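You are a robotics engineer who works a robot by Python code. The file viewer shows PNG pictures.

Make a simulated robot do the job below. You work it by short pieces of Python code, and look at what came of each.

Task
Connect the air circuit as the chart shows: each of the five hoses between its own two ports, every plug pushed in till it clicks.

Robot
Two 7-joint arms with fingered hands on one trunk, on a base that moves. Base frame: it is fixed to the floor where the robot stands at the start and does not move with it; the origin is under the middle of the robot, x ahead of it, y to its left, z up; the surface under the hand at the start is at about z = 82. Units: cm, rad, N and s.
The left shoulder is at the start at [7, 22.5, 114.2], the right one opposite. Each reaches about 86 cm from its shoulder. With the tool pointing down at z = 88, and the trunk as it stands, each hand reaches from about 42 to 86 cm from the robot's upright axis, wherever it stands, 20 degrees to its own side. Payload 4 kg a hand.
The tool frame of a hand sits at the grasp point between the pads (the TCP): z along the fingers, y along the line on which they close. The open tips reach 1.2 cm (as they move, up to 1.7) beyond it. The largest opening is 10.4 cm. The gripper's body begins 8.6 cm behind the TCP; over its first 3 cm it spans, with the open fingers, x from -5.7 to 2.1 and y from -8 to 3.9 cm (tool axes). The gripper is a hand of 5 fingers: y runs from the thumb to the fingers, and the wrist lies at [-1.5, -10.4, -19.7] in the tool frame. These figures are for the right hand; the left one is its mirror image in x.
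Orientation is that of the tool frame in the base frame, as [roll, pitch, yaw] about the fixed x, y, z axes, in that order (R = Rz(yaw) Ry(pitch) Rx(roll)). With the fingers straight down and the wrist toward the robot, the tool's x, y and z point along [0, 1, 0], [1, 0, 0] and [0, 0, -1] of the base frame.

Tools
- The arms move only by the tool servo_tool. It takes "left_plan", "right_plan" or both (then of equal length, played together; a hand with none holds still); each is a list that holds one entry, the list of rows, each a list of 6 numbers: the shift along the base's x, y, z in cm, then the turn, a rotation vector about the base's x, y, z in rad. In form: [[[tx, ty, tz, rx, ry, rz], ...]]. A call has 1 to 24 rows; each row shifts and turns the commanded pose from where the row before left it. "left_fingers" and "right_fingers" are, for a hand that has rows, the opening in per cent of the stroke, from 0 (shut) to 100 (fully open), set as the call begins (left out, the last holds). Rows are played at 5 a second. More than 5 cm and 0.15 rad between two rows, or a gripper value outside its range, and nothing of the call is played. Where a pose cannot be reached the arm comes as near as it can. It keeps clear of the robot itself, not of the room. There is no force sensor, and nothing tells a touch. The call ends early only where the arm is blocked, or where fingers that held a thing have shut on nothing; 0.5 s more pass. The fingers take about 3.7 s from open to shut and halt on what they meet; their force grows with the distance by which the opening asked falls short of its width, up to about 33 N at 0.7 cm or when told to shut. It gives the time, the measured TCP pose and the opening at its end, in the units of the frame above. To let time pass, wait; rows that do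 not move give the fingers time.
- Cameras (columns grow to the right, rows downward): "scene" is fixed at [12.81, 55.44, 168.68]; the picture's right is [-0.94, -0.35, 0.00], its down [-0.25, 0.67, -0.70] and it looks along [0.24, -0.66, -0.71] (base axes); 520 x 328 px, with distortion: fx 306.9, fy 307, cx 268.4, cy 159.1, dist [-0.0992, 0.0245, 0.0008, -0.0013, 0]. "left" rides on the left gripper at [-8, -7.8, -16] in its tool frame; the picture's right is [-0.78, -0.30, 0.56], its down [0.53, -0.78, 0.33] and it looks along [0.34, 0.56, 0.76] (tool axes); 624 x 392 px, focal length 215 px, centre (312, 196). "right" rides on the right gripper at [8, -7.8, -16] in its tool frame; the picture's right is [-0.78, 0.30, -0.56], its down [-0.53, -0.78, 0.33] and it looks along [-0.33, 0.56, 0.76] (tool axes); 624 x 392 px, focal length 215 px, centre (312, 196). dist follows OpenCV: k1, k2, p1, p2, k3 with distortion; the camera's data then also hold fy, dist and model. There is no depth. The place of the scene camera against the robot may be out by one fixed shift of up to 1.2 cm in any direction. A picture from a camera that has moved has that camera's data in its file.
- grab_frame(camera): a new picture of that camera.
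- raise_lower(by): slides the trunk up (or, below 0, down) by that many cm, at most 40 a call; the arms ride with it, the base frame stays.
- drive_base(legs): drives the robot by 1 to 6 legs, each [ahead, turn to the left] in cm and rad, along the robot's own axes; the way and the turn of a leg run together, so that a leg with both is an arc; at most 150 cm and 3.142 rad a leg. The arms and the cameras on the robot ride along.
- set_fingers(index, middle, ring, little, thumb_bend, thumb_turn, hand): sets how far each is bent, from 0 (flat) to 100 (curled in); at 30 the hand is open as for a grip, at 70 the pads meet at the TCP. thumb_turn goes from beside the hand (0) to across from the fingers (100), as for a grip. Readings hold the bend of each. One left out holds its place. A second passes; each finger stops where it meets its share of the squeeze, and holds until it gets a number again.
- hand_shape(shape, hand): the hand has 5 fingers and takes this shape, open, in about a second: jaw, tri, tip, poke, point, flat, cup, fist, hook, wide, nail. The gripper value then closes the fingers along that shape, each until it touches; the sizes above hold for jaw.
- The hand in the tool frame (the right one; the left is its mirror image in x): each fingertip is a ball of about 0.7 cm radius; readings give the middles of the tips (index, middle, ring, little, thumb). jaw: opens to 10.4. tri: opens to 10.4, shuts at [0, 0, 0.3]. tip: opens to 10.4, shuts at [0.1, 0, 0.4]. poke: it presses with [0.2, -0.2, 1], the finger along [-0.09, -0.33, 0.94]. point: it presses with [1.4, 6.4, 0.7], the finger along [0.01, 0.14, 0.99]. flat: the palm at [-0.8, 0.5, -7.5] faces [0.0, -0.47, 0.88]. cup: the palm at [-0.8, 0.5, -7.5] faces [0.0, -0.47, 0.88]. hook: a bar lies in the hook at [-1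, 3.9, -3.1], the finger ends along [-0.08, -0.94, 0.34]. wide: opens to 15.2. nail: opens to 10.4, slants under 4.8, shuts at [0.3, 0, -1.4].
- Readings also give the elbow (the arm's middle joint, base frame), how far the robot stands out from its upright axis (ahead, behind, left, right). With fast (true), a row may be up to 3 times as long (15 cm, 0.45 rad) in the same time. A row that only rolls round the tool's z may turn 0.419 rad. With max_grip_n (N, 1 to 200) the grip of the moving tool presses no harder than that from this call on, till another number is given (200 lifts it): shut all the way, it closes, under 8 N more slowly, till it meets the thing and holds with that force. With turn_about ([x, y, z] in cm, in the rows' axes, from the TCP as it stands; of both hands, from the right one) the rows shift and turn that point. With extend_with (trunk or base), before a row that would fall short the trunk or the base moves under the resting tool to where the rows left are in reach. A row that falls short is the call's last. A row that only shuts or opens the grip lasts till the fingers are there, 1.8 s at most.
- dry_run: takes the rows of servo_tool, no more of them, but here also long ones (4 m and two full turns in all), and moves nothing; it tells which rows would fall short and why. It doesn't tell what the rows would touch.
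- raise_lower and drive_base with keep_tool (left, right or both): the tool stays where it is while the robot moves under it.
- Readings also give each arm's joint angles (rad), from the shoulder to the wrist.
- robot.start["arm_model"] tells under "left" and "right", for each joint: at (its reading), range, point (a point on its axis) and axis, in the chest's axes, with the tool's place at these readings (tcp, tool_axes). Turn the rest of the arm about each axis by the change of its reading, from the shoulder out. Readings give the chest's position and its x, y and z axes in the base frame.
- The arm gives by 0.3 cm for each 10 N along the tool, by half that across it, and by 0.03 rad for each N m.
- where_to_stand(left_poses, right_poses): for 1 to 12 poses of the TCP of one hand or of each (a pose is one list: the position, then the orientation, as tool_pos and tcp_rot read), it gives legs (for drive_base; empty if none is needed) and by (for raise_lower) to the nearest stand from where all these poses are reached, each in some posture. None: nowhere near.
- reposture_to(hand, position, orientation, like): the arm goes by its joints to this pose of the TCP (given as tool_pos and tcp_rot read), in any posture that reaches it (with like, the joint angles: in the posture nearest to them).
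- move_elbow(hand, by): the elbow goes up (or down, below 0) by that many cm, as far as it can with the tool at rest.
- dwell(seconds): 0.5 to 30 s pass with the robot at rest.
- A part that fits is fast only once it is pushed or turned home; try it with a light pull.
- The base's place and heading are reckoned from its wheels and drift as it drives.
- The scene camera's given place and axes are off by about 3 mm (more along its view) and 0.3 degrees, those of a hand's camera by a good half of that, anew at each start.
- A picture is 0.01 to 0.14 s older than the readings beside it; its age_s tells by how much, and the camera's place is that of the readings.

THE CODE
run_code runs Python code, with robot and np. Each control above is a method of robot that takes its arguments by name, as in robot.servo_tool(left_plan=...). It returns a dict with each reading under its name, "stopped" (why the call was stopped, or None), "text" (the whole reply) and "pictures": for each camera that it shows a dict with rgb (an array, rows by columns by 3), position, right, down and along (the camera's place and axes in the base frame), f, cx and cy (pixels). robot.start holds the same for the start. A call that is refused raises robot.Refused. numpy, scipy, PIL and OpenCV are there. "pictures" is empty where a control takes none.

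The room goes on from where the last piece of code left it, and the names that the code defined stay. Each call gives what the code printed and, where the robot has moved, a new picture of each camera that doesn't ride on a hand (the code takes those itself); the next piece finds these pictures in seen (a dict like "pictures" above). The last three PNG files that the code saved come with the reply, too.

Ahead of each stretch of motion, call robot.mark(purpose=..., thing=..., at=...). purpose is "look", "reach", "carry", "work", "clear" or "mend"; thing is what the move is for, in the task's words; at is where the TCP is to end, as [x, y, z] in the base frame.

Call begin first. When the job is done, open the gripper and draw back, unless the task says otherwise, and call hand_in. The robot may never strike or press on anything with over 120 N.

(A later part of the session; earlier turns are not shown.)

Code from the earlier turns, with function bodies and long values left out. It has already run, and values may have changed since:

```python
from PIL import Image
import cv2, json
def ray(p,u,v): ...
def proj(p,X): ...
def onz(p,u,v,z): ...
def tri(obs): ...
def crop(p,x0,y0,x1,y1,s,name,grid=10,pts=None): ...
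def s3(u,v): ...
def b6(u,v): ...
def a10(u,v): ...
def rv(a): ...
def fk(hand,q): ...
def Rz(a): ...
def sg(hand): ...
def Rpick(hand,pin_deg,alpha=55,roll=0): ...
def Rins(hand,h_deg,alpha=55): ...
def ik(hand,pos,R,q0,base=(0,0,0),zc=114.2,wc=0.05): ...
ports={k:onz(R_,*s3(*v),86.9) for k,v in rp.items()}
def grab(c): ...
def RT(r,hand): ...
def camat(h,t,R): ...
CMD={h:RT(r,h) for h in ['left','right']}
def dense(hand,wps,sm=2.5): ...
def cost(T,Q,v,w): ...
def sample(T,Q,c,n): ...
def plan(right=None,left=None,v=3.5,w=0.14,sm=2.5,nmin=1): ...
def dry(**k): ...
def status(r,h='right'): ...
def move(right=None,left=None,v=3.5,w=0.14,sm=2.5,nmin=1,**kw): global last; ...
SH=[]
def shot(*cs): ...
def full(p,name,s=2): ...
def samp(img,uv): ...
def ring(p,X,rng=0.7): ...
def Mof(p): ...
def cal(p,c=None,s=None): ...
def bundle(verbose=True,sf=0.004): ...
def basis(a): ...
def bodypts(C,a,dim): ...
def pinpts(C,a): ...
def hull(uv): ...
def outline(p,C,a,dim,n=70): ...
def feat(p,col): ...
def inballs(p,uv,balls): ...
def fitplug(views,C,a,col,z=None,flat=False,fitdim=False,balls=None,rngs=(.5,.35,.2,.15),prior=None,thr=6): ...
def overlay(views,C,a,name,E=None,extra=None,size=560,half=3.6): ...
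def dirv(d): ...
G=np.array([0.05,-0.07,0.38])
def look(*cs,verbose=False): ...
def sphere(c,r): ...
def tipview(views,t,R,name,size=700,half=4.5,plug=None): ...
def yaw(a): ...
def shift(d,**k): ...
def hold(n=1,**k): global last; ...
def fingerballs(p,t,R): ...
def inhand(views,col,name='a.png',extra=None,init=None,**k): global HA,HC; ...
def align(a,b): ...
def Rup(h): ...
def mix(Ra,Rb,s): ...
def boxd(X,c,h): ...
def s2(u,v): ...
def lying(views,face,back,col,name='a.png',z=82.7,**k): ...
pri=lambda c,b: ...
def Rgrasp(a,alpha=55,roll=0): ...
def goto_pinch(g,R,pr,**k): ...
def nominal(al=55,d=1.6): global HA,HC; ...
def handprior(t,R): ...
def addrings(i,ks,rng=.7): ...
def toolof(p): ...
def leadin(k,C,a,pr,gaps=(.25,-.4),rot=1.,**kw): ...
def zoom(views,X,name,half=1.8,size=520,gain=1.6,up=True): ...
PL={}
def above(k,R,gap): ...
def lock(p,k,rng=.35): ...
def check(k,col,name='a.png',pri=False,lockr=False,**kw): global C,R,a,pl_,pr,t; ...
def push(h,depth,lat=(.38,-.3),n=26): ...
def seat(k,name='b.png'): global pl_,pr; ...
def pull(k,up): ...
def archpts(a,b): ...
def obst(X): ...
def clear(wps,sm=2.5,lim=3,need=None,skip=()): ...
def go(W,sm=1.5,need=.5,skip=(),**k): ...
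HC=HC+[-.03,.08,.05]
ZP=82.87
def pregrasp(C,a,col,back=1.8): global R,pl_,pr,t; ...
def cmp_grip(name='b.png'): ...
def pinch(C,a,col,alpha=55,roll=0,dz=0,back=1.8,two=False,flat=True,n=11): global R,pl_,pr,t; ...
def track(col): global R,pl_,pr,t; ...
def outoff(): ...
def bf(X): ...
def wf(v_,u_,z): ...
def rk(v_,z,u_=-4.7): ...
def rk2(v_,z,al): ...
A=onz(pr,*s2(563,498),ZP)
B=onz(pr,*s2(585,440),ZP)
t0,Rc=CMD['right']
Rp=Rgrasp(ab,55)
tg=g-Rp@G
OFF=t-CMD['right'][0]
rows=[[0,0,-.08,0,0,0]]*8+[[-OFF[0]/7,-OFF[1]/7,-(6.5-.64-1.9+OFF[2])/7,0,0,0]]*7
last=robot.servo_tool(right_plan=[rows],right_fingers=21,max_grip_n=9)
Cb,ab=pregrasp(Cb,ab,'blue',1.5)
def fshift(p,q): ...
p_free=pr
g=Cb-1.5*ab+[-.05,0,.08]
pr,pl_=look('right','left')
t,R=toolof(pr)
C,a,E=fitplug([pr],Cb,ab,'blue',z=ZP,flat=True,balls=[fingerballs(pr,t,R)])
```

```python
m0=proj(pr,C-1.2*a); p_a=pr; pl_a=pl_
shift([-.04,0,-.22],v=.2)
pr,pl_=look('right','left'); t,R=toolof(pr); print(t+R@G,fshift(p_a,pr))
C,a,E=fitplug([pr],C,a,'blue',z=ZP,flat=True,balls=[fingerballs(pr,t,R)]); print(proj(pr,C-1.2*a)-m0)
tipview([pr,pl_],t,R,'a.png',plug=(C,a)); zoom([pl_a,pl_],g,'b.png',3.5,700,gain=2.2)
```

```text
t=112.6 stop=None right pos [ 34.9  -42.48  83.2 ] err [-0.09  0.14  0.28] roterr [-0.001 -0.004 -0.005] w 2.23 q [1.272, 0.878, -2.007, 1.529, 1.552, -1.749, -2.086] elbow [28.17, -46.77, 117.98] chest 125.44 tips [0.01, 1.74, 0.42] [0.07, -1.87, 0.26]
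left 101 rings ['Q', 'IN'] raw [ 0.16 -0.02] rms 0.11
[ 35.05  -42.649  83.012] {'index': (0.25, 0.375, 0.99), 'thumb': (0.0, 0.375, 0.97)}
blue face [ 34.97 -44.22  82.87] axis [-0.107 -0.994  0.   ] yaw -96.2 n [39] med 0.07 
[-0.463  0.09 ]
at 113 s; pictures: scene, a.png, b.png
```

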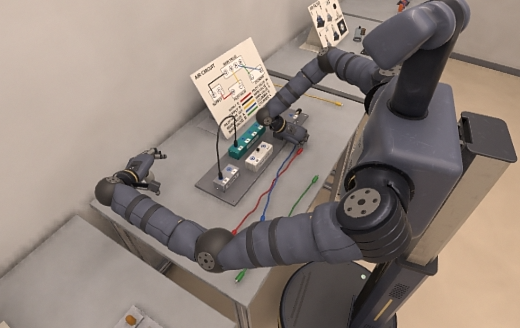

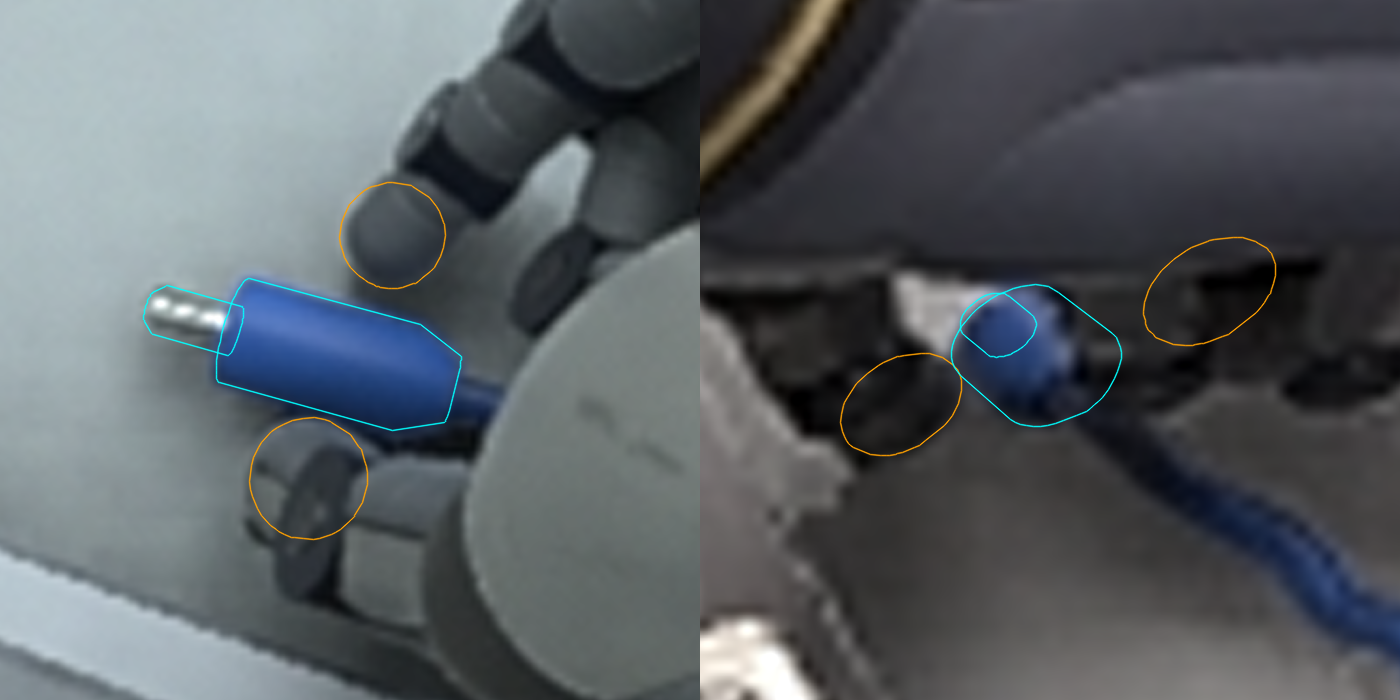

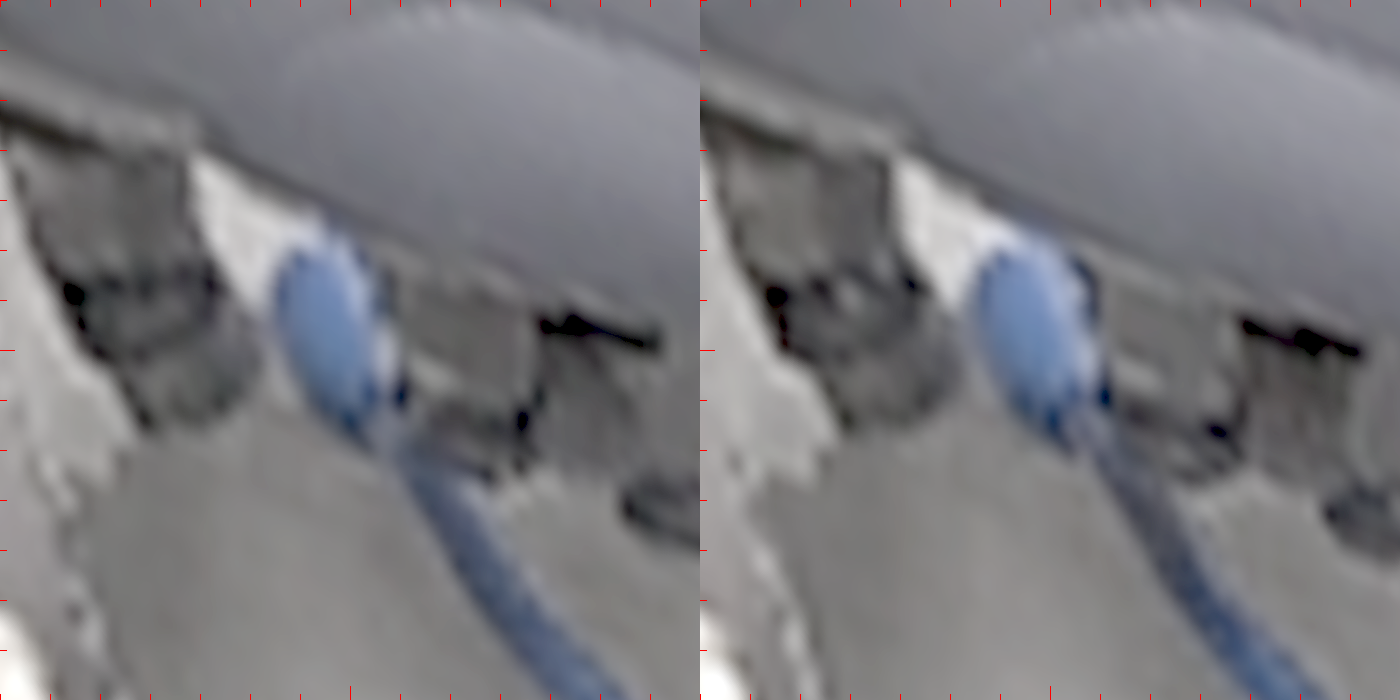

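```python
def lshift(p,q,X,hw=9):
    u,v=np.round(proj(p,X)).astype(int); f=lambda z:cv2.resize(z['rgb'].mean(2).astype(np.float32),None,fx=10,fy=10,interpolation=cv2.INTER_CUBIC)
    A=f(p)[(v-hw)*10:(v+hw)*10,(u-hw)*10:(u+hw)*10];B=f(q)[(v-hw-4)*10:(v+hw+4)*10,(u-hw-4)*10:(u+hw+4)*10]
    m=cv2.matchTemplate(B,A,cv2.TM_CCOEFF_NORMED); j,i=np.unravel_index(m.argmax(),m.shape); d=np.array([i/10-4,j/10-4])
    J=np.c_[proj(p,X+[.1,0,0])-proj(p,X),proj(p,X+[0,0,.1])-proj(p,X)]*10
    return np.linalg.solve(J,d).round(2),round(float(m.max()),2)
m0=proj(pr,C-1.2*a); p_b=pr; pl_b=pl_
shift([.03,0,.42],v=.25)
pr,pl_=look('right','left'); t,R=toolof(pr); print(t+R@G,fshift(p_b,pr))
C,a,E=fitplug([pr],C,a,'blue',z=ZP,flat=True,balls=[fingerballs(pr,t,R)]); print(proj(pr,C-1.2*a)-m0)
print('hand',lshift(pl_b,pl_,t+R@[-4,4,-4]),lshift(pl_b,pl_,t+R@[0,-3.2,-1.5],6),'ref',lshift(pl_b,pl_,ports['IN']))
zoom([pl_b,pl_],g,'b.png',3.5,700,gain=2.2)
```

```text
t=113.4 stop=None right pos [ 35.01 -42.48  83.36] err [-0.01  0.14  0.02] roterr [ 0.003 -0.003 -0.002] w 2.29 q [1.276, 0.88, -2.005, 1.531, 1.553, -1.754, -2.087] elbow [28.18, -46.74, 118.03] chest 125.43 tips [-0.03, 1.89, 0.42] [-0.14, -1.82, 0.32]
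left 103 rings ['Q', 'IN'] raw [ 0.22 -0.06] rms 0.02
[ 35.015 -42.696  83.145] {'index': (1.25, -1.25, 0.99), 'thumb': (2.875, 0.25, 0.94)}
blue face [ 34.88 -44.25  82.87] axis [-0.108 -0.994 -0.   ] yaw -96.2 n [42] med 0.08 
[0.282 0.052]
hand (array([0.06, 0.2 ]), 0.99) (array([-0.02,  0.03]), 0.98) ref (array([-0.02, -0.01]), 0.99)
at 113 s; pictures: scene, b.png
```

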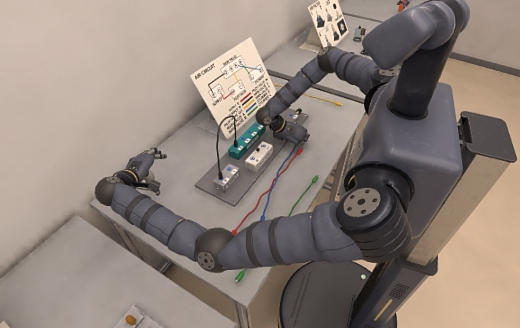

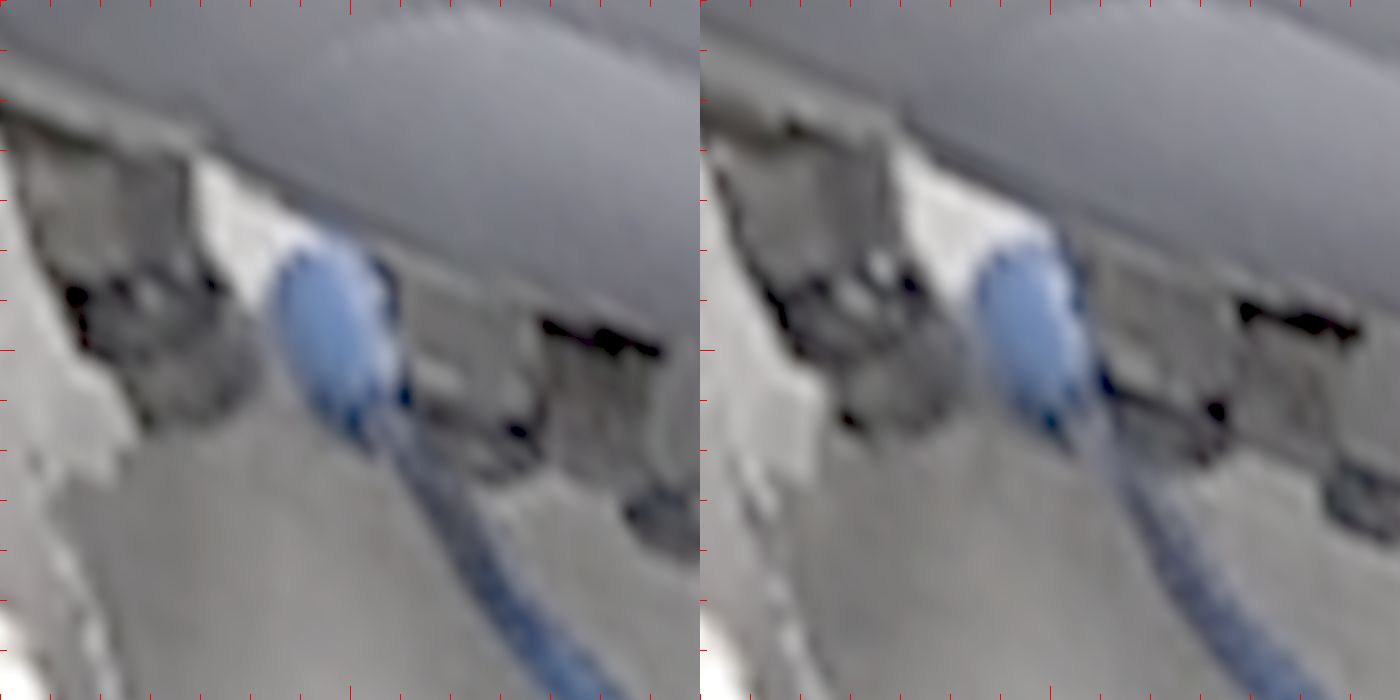

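```python
p_c=pr; pl_c=pl_
pr,pl_=look('right','left'); print(fshift(p_c,pr),fshift(p_free,pr),lshift(pl_c,pl_,t+R@[0,-3.2,-1.5],6))
def strip(ps,name='a.png',s=5): Image.fromarray(np.hstack([cv2.resize((255*(p['rgb'][185:285,270:350]/255.)**.7).astype(np.uint8),None,fx=s,fy=s,interpolation=cv2.INTER_CUBIC) for p in ps])).save(name)
strip([p_free,p_a,p_b,pr])
```

```text
left 105 rings ['Q', 'IN'] raw [ 0.21 -0.05] rms 0.02
{'index': (0.0, 0.0, 1.0), 'thumb': (0.0, 0.0, 1.0)} {'index': (1.75, -0.625, 0.92), 'thumb': (2.5, 0.25, 0.61)} (array([-0., -0.]), 1.0)
at 113 s; pictures: a.png
```

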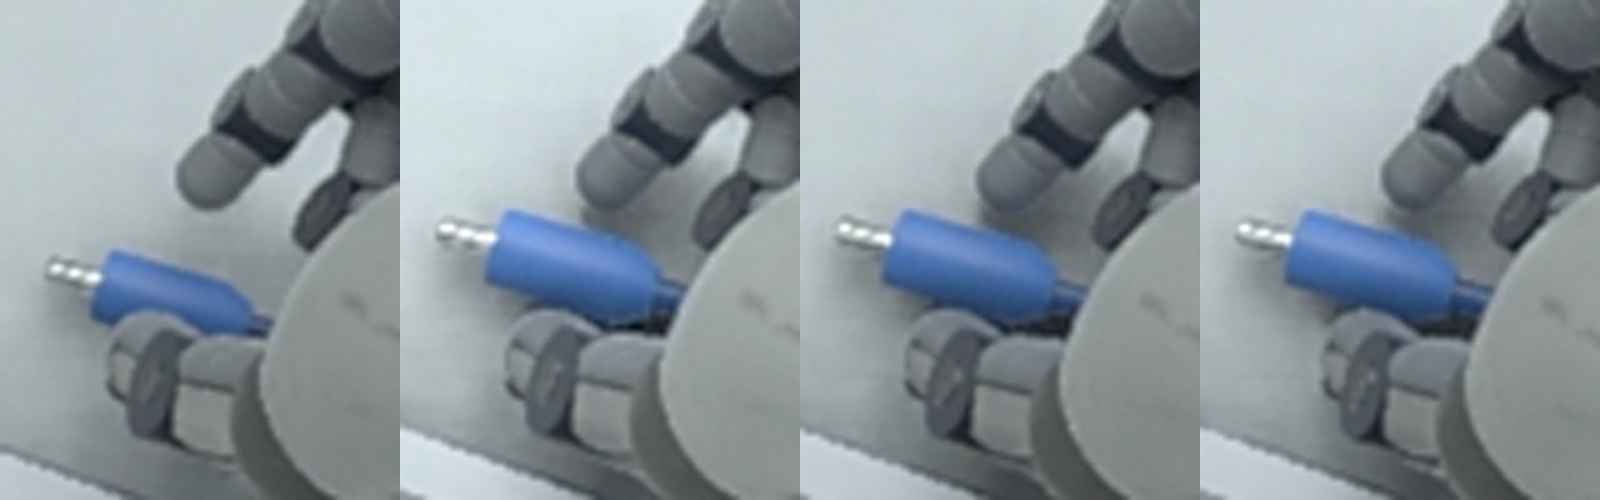

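```python
hold(1,right_fingers=0,max_grip_n=7); print(last['right_bend'])
pr,pl_=look('right','left'); t,R=toolof(pr); nominal(55,1.55)
C,a,t,R=inhand([pr],'blue','c.png',prior=handprior(t,R),z=ZP,flat=True); print('image: face',proj(pr,C).round(2),'mid',proj(pr,C-1.2*a).round(2))
strip([SH[25],SH[46],SH[83],pr]); zoom([pl_c,pl_],g,'b.png',3.5,700,gain=2.2); print(fshift(SH[46],pr))
```

```text
t=114.7 stop=None right pos [ 35.02 -42.48  83.36] err [-0.    0.14  0.02] roterr [ 0.003 -0.003 -0.002] w 0.82 q [1.276, 0.878, -2.005, 1.531, 1.553, -1.754, -2.087] elbow [28.0, -46.43, 118.06] chest 125.43 tips [0.21, 1.11, 0.46] [0.08, -1.22, 0.33]
[66.0, 96.0, 99.0, 100.0, 66.0, 100.0]
left 107 rings ['Q', 'IN'] raw [ 0.05 -0.03] rms 0.08
blue face [ 34.9  -44.31  82.87] axis [-0.061 -0.998  0.   ] yaw -93.5 n [21] med 0.08 
in tool: face [ 1.21 -0.15  1.53] axis [ 0.817 -0.067  0.573] alpha 54.9 pinch behind face 1.62 off [ 0.16 -0.02 -0.23] | tip [ 34.83 -45.51  82.87]
image: face [288.74 233.99] mid [301.12 236.77]
{'index': (-1.375, 1.0, 0.97), 'thumb': (-0.125, 1.0, 0.94)}
at 115 s; pictures: scene, c.png, a.png, b.png
```

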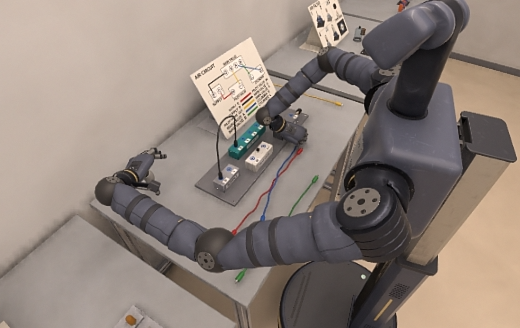

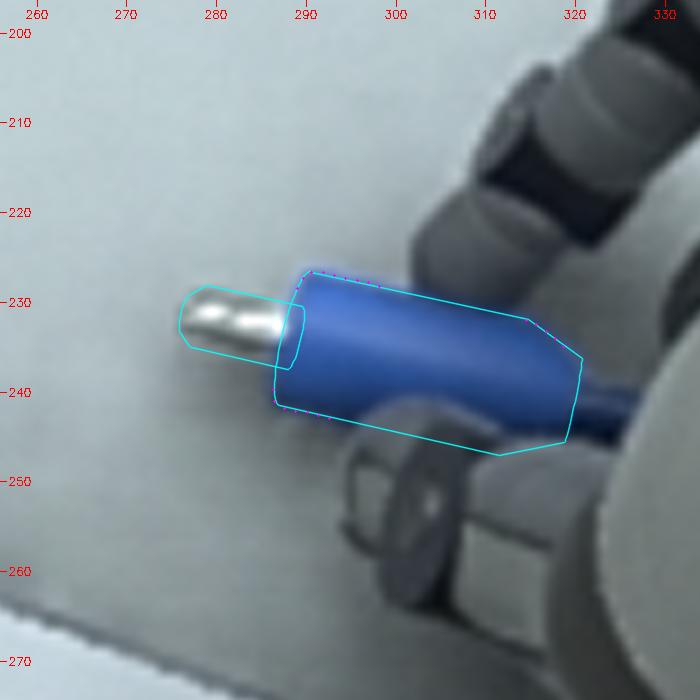

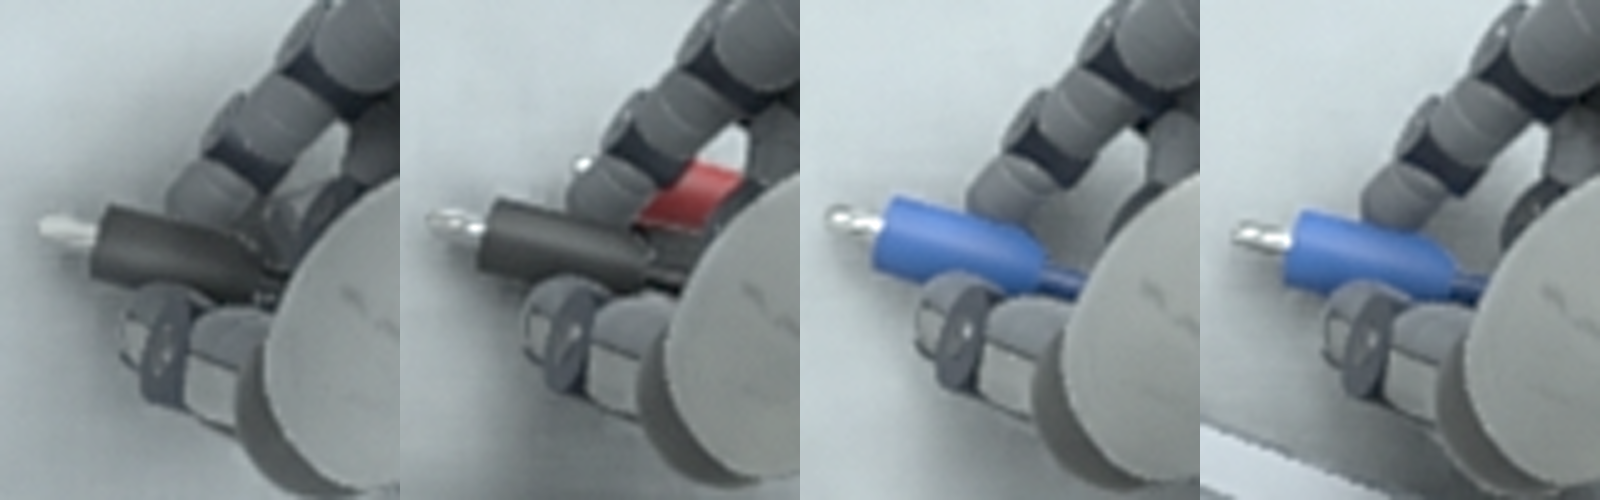

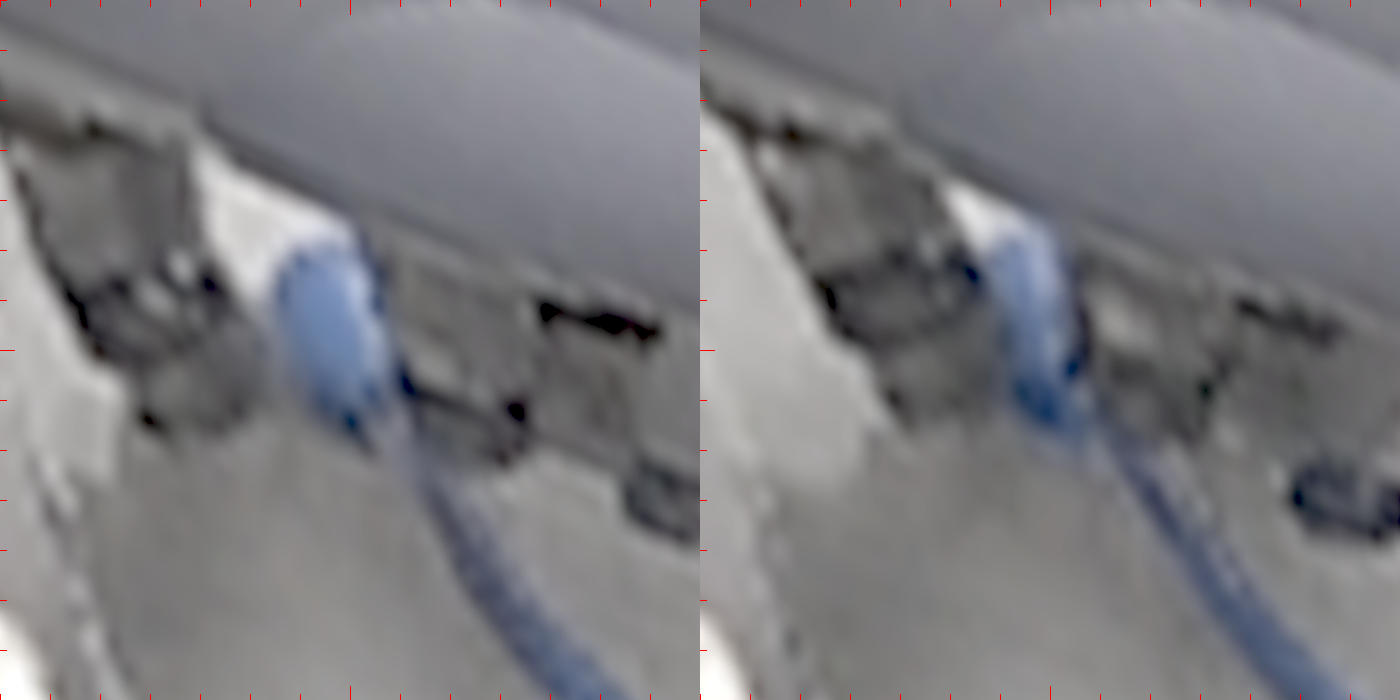

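```python
robot.mark(purpose='carry',thing='blue hose plug to main valve A',at=(ports['A']+[-.3,0,3.8]).tolist())
t0,Rc=CMD['right']; Rc0=Rc; Ri=Rup(12); p_g=pr
move(right=[(t0+[-.1,0,1.4],Rc),(t0+[-.3,0,3],mix(Rc,Ri,.25))],sm=.6,v=.8,w=.1)
C,a=track('blue'); print(fshift(p_g,pr)); p_1=pr; pl_1=pl_
inhand([pr,pl_],'blue','c.png'); print('outward',outoff())
strip([p_g,p_1]); zoom([pl_1],t+R@G,'b.png',2.8,700,gain=1.8)
```

```text
t=116.7 stop=None right pos [ 34.8  -42.53  86.36] err [0.08 0.09 0.02] roterr [ 0.001 -0.003  0.   ] w 0.81 q [1.326, 1.22, -1.852, 1.731, 1.67, -1.522, -2.138] elbow [19.52, -52.96, 121.63] chest 125.43 tips [0.21, 1.11, 0.46] [0.08, -1.22, 0.33]
right 108 rings ['L', 'R'] raw [-0.47  0.75] rms 0.06
left 109 rings ['Q', 'IN'] raw [ 0.26 -0.16] rms 0.05
blue face [ 34.43 -44.05  85.19] axis [-0.292 -0.887 -0.359] yaw -108.2 n [22] med 0.03 
image: face [288.69 233.51] mid [300.91 236.75]
{'index': (-0.25, -0.125, 0.99), 'thumb': (-0.25, -0.5, 0.89)}
blue face [ 34.42 -44.02  85.16] axis [-0.308 -0.86  -0.406] yaw -109.7 n [22, 30] med 0.1 
in tool: face [ 1.21 -0.08  1.57] axis [0.791 0.007 0.611] alpha 52.3 pinch behind face 1.64 off [ 0.14  0.02 -0.18] | tip [ 34.05 -45.06  84.68]
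outward 0.2322282669299396
at 117 s; pictures: scene, c.png, a.png, b.png
```

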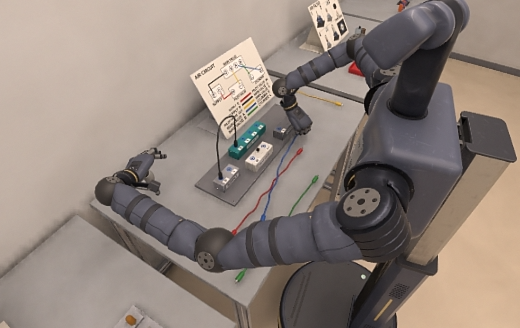

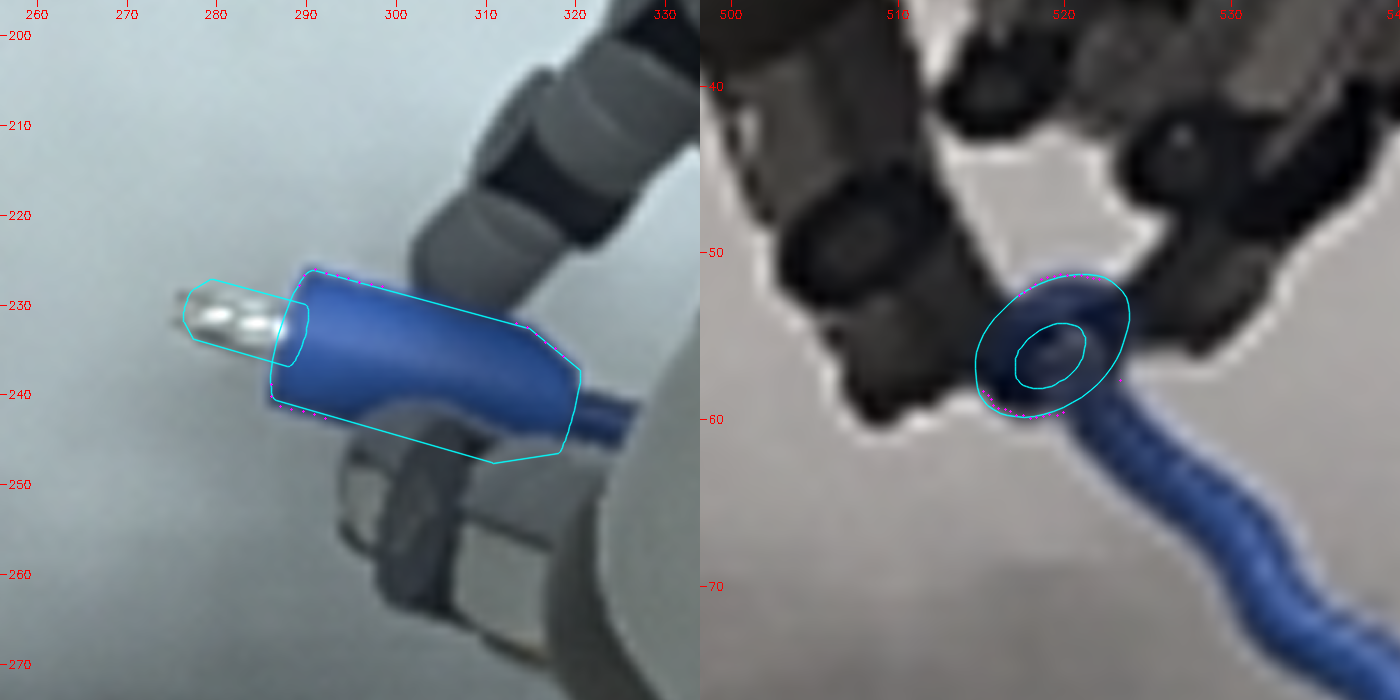

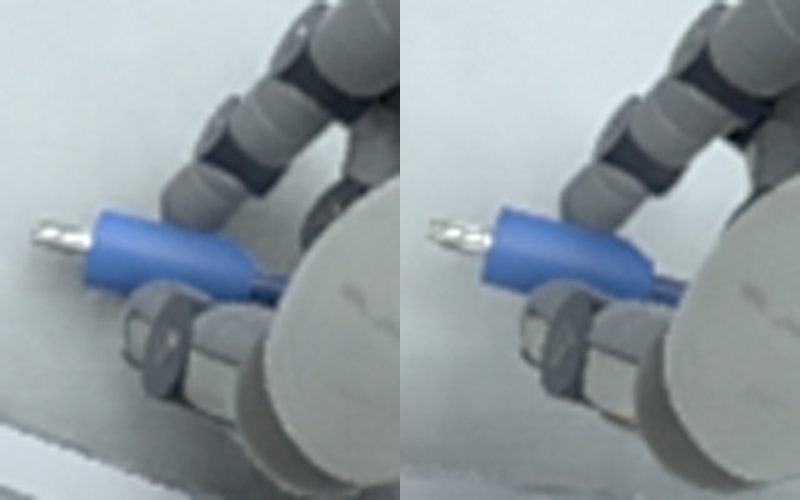

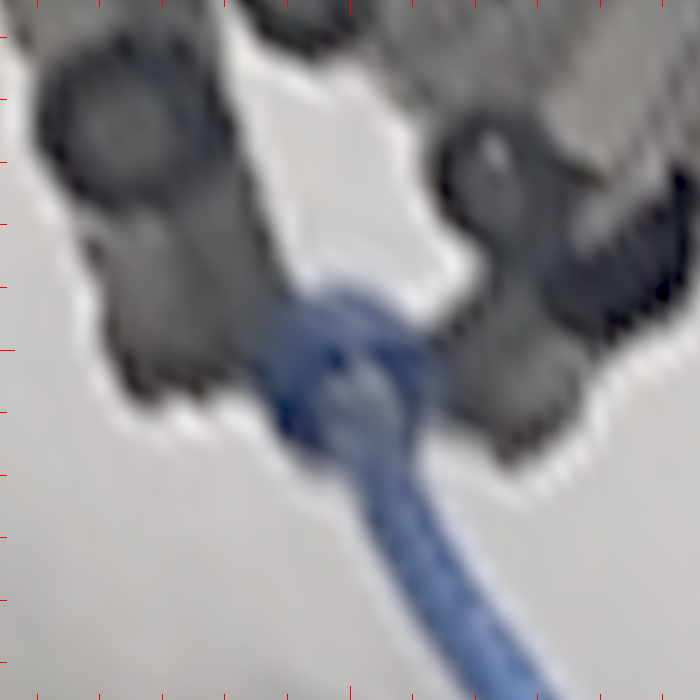

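```python
nominal(54,1.63); HC=HC+np.array([-.13,0.0,.18])
Ri=Rup(12); t0,Rc=CMD['right']
W=[([36,-41,92.5],mix(Rc,Ri,.55)),([43,-38,94.5],mix(Rc,Ri,.95)),(above('A',Ri,3)+[-1.5,0,0],Ri),(above('A',Ri,.8),Ri)]
go(W,sm=1.5,v=3,w=.13)
check('A','blue',lockr=True); print('outward',outoff(),'image: face',proj(pr,C).round(2),'mid',proj(pr,C-1.2*a).round(2)); full(pr,'c.png')
```

```text
clearance {'cyl': (2.3, 'thumb', 0.0)}
rows 15 every row is in reach
right fingertips at the last pose, as now bent (base frame): [[54.0, -32.5, 90.7], [50.0, -34.8, 95.2], [50.4, -34.9, 97.0], [50.8, -34.9, 98.2], [54.6, -34.8, 91.0]]
time_s: 118.8
left_tool_pos: [67.39, 7.02, 98.22]
left_tcp_rot: [2.695, 0.129, 0.268]
left_gripper_width: 10.36
left_shape: jaw
left_bend: [30.0, 30.0, 30.0, 30.0, 30.0, 97.0]
left_fingertips: [[-0.61, 5.8, 0.32], [1.1, 5.87, 0.4], [2.78, 6.07, -0.03], [4.32, 5.72, -1.86], [-0.01, -5.88, 0.14]]
left_joint angles: [0.986, 0.216, -0.433, 0.796, 1.52, -1.328, -1.147]
left_elbow: [35.06, 28.76, 109.04]
right_tool_pos: [36.41, -40.84, 92.48]
right_tcp_rot: [-2.897, 0.44, -2.445]
right_gripper_width: 0.01
right_shape: tip
right_bend: [69.0, 93.0, 95.0, 96.0, 70.0, 100.0]
right_fingertips: [[0.16, 0.29, 0.43], [-0.71, -0.42, -4.8], [-2.59, -0.7, -5.62], [-3.57, -0.82, -6.26], [-0.06, -0.67, 0.3]]
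right_joint angles: [1.318, 1.663, -1.74, 1.909, 2.091, -1.04, -2.388]
right_elbow: [5.68, -55.64, 125.34]
right joints allow a turn about the tool's z of: [2.094, -1.92]
trunk travel left (down, up): [-74.8, 19.2]
robot x, y, heading: [-0.34, 0.15, -0.002]
stands out: [74.1, 27.0, 35.6, 61.5]
chest position: [-0.01, -0.06, 125.26]
chest axes: [[1.0, 0.0, 0.0004], [0.0, 1.0, 0.0002], [-0.0004, -0.0002, 1.0]]
stopped in row 7 (right hand): the held thing left the tool; the commanded pose is now the measured one
Traceback (most recent call last):
  File "code68", line 5, in <module>
    go(W,sm=1.5,v=3,w=.13)
    ~~^^^^^^^^^^^^^^^^^^^^
  File "code39", line 19, in go
    clear(W,sm=sm,need=need,skip=skip); o=dry(right=W,sm=sm); assert o['text'].startswith('every'); move(right=W,sm=sm,**k)
                                                                                                    ~~~~^^^^^^^^^^^^^^^^^^^
  File "code7", line 53, in move
    print(last['text']); raise RuntimeError('stopped: '+str(last['stopped']))
                         ^^^^^^^^^^^^^^^^^^^^^^^^^^^^^^^^^^^^^^^^^^^^^^^^^^^^
RuntimeError: stopped: stopped in row 7 (right hand): the held thing left the tool; the commanded pose is now the measured one
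at 119 s; pictures: scene
```

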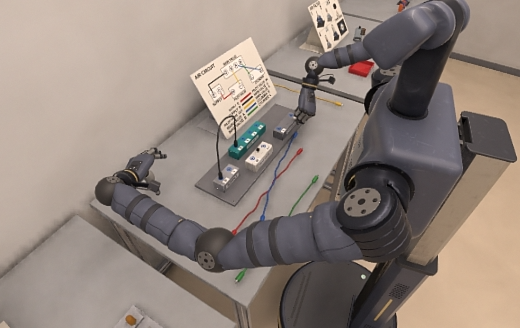

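```python
pr,pl_,ps=look('right','left','scene'); full(pr,'a.png'); crop(pl_,440,10,624,160,6,'b.png',grid=20); crop(ps,190,80,340,290,6,'c.png')
```

```text
right 110 rings ['L', 'R'] raw [-0.75 -0.04] rms 0.4
left 111 rings ['Q', 'IN', 'OUT'] raw [-0.07 -0.05] rms 0.08
at 119 s; pictures: a.png, b.png, c.png
```

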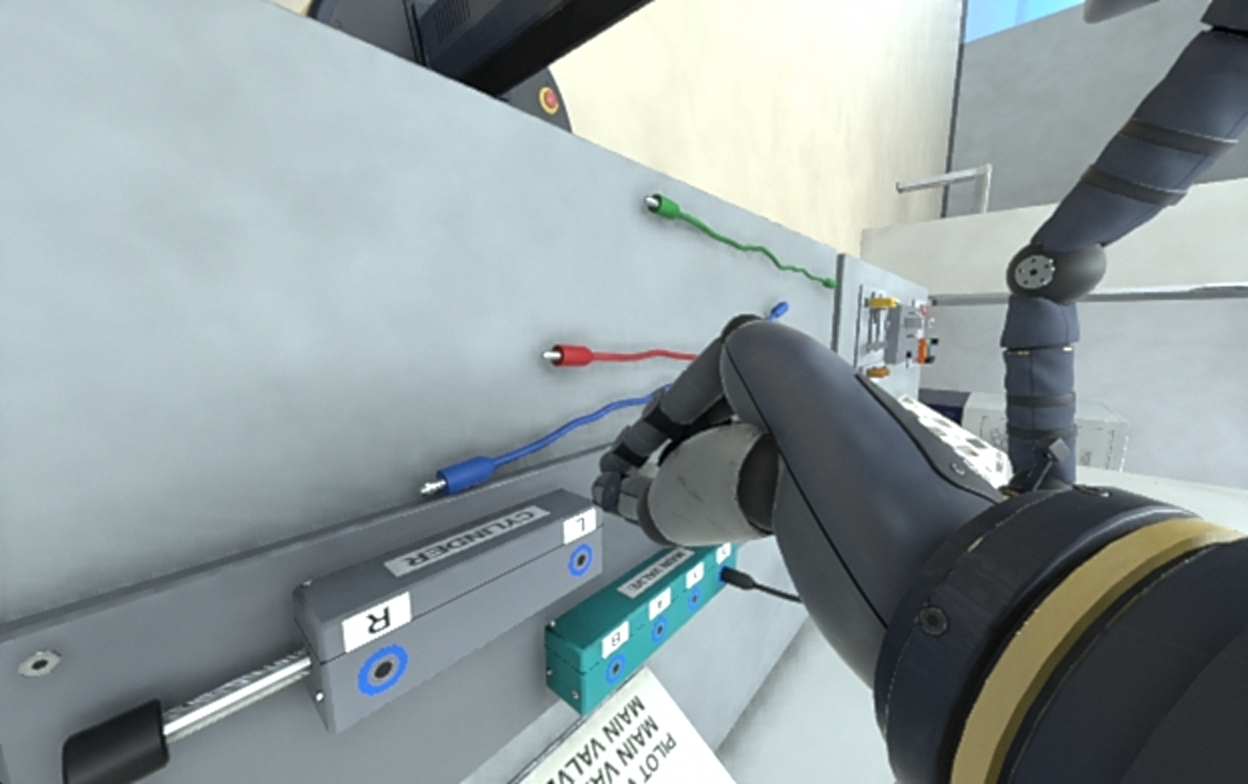

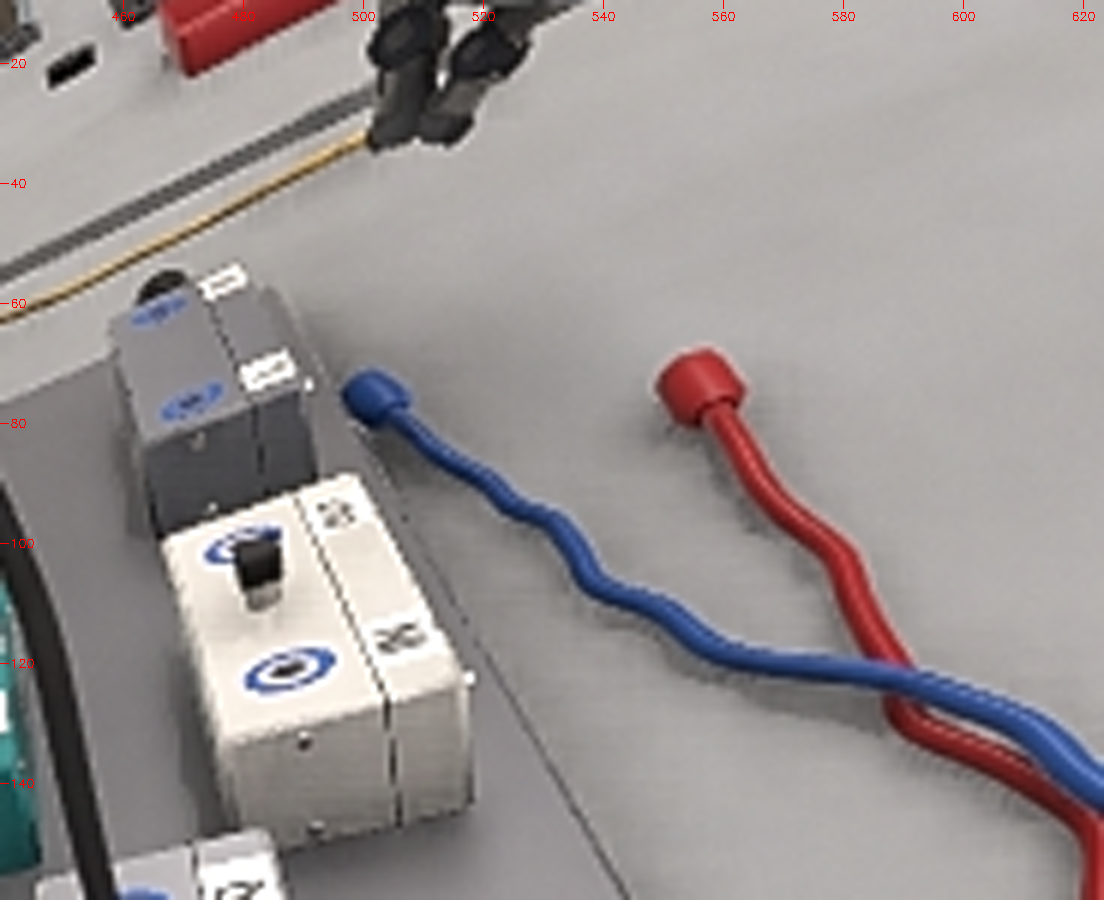

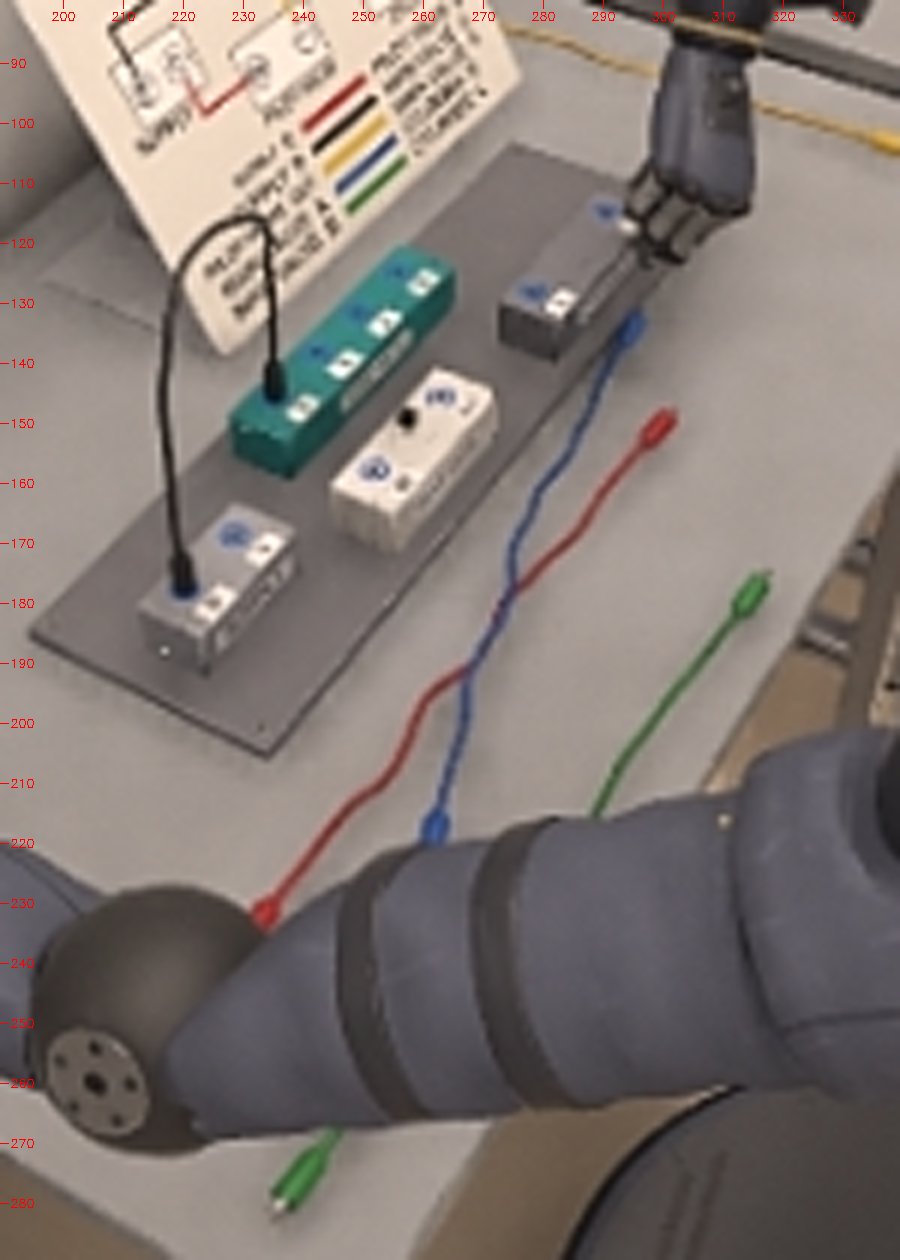

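```python
pr,pl,ps=look('right','left','scene')
full(ps,'s.png',s=3); full(pr,'r.png'); full(pl,'l.png')
import inspect
```

```text
right 113 rings ['L', 'R'] raw [-0.75 -0.04] rms 0.4
left 114 rings ['Q', 'IN', 'OUT'] raw [-0.07 -0.05] rms 0.08
at 119 s; pictures: s.png, r.png, l.png
```

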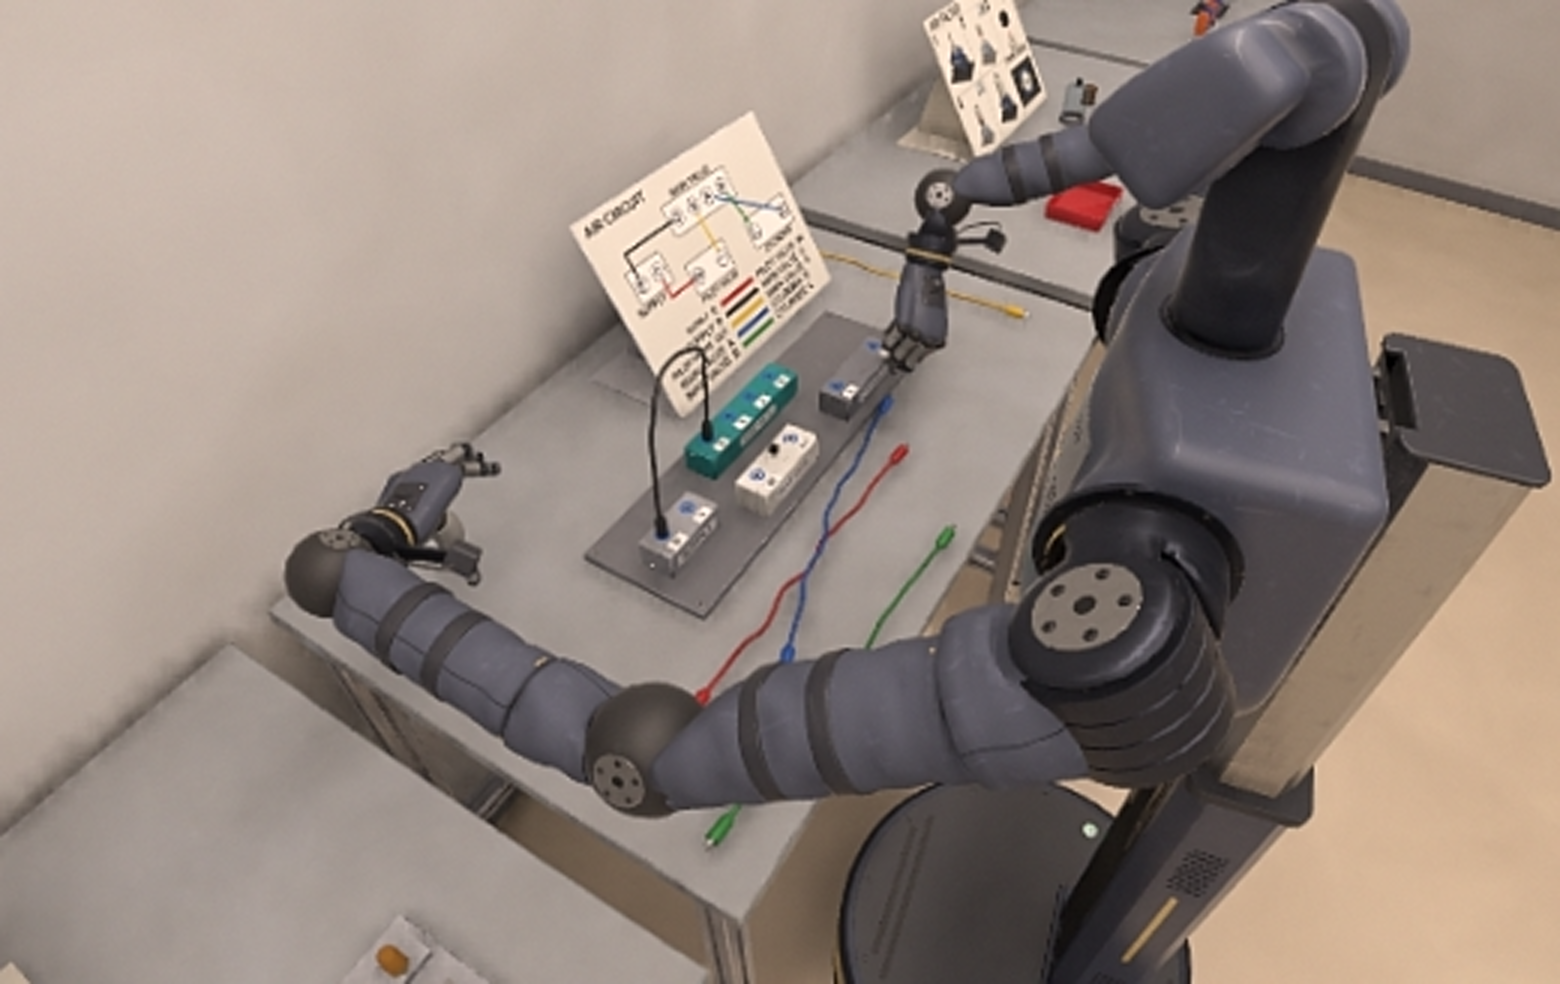

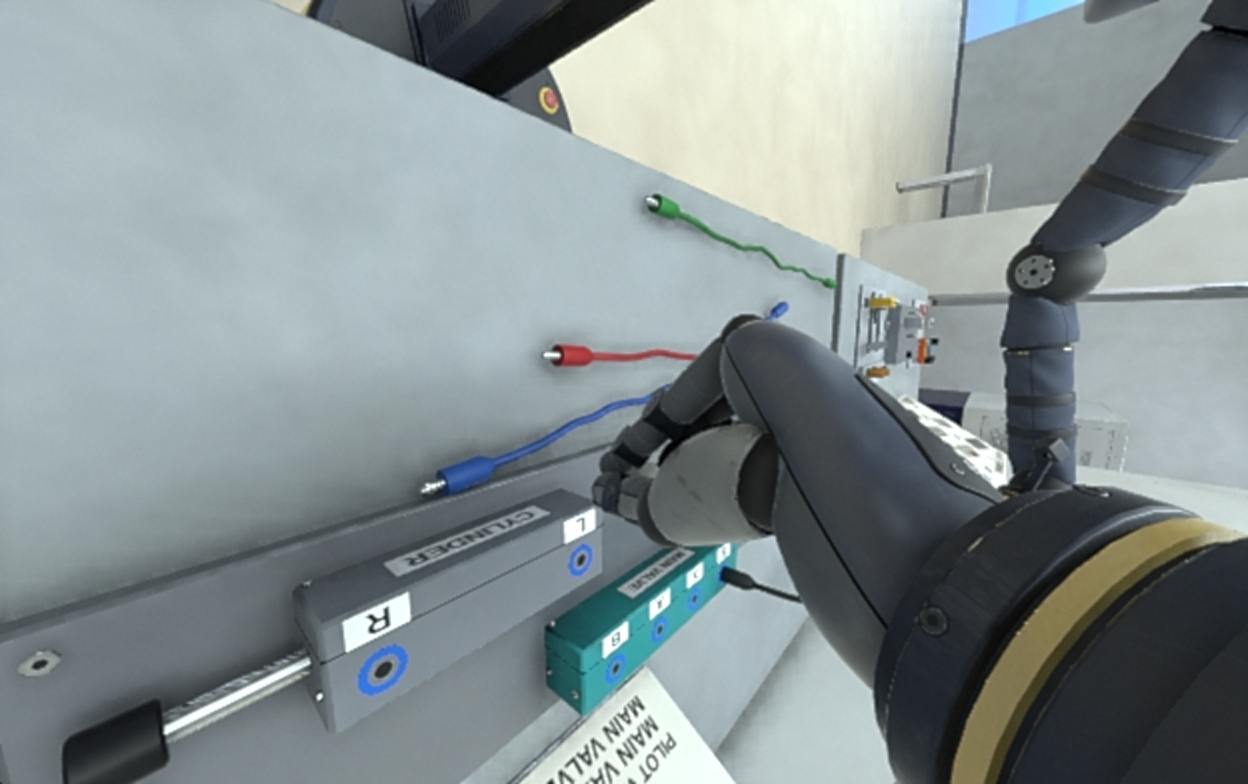

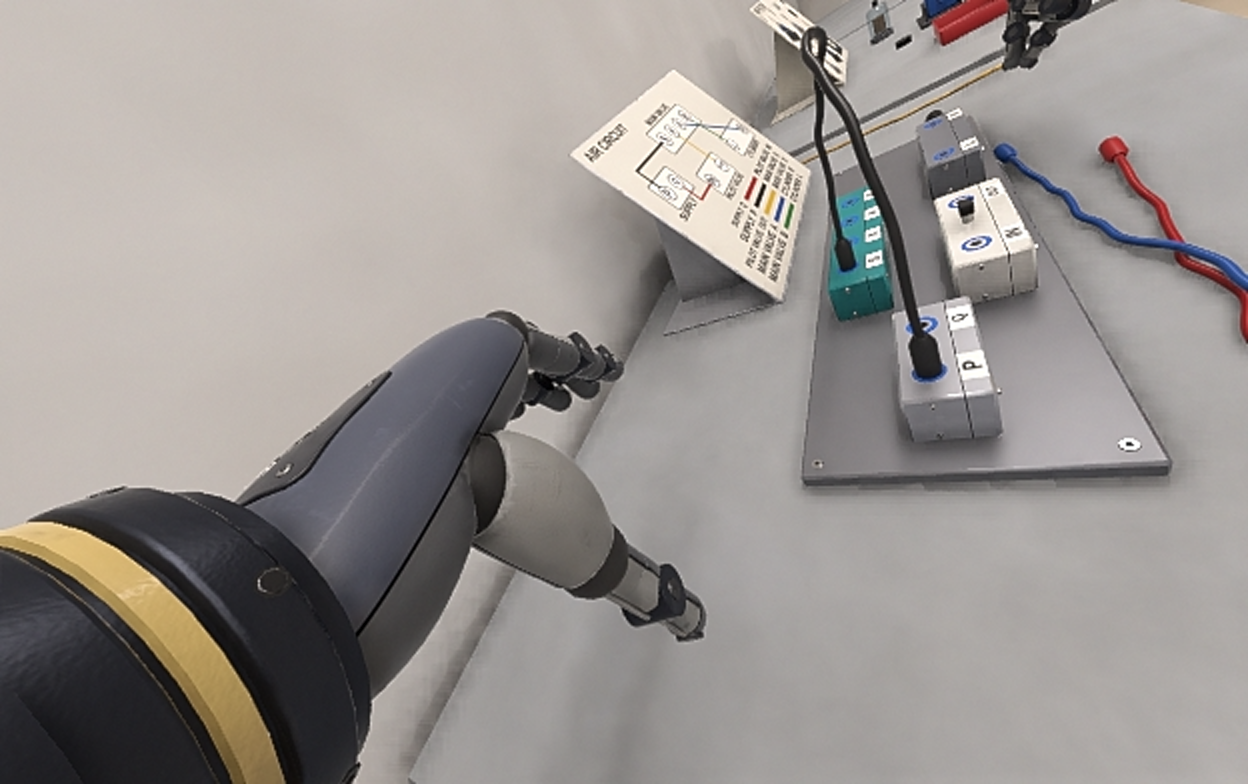

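```python
idx=[i for i,p in enumerate(SH) if p['cam']=='right']
tiles=[]
for i in idx:
    p=SH[i]; t,R=toolof(p)
    im=cv2.resize((255*(p['rgb'][195:280,262:347]/255.)**.7).astype(np.uint8),None,fx=3.4,fy=3.4,interpolation=cv2.INTER_CUBIC)
    cv2.putText(im,f"{i} {t[0]:.1f} {t[1]:.1f} {t[2]:.1f}",(3,16),0,.55,(255,255,0),2)
    tiles.append(im)
print(len(tiles))
for n,k in enumerate(range(0,len(tiles),24)):
    T=tiles[k:k+24]; T+= [np.zeros_like(tiles[0])]*(24-len(T))
    Image.fromarray(np.vstack([np.hstack(T[j:j+6]) for j in range(0,24,6)])).save(f'm{n}.png')
```

```text
53
at 119 s; pictures: m0.png, m1.png, m2.png
```

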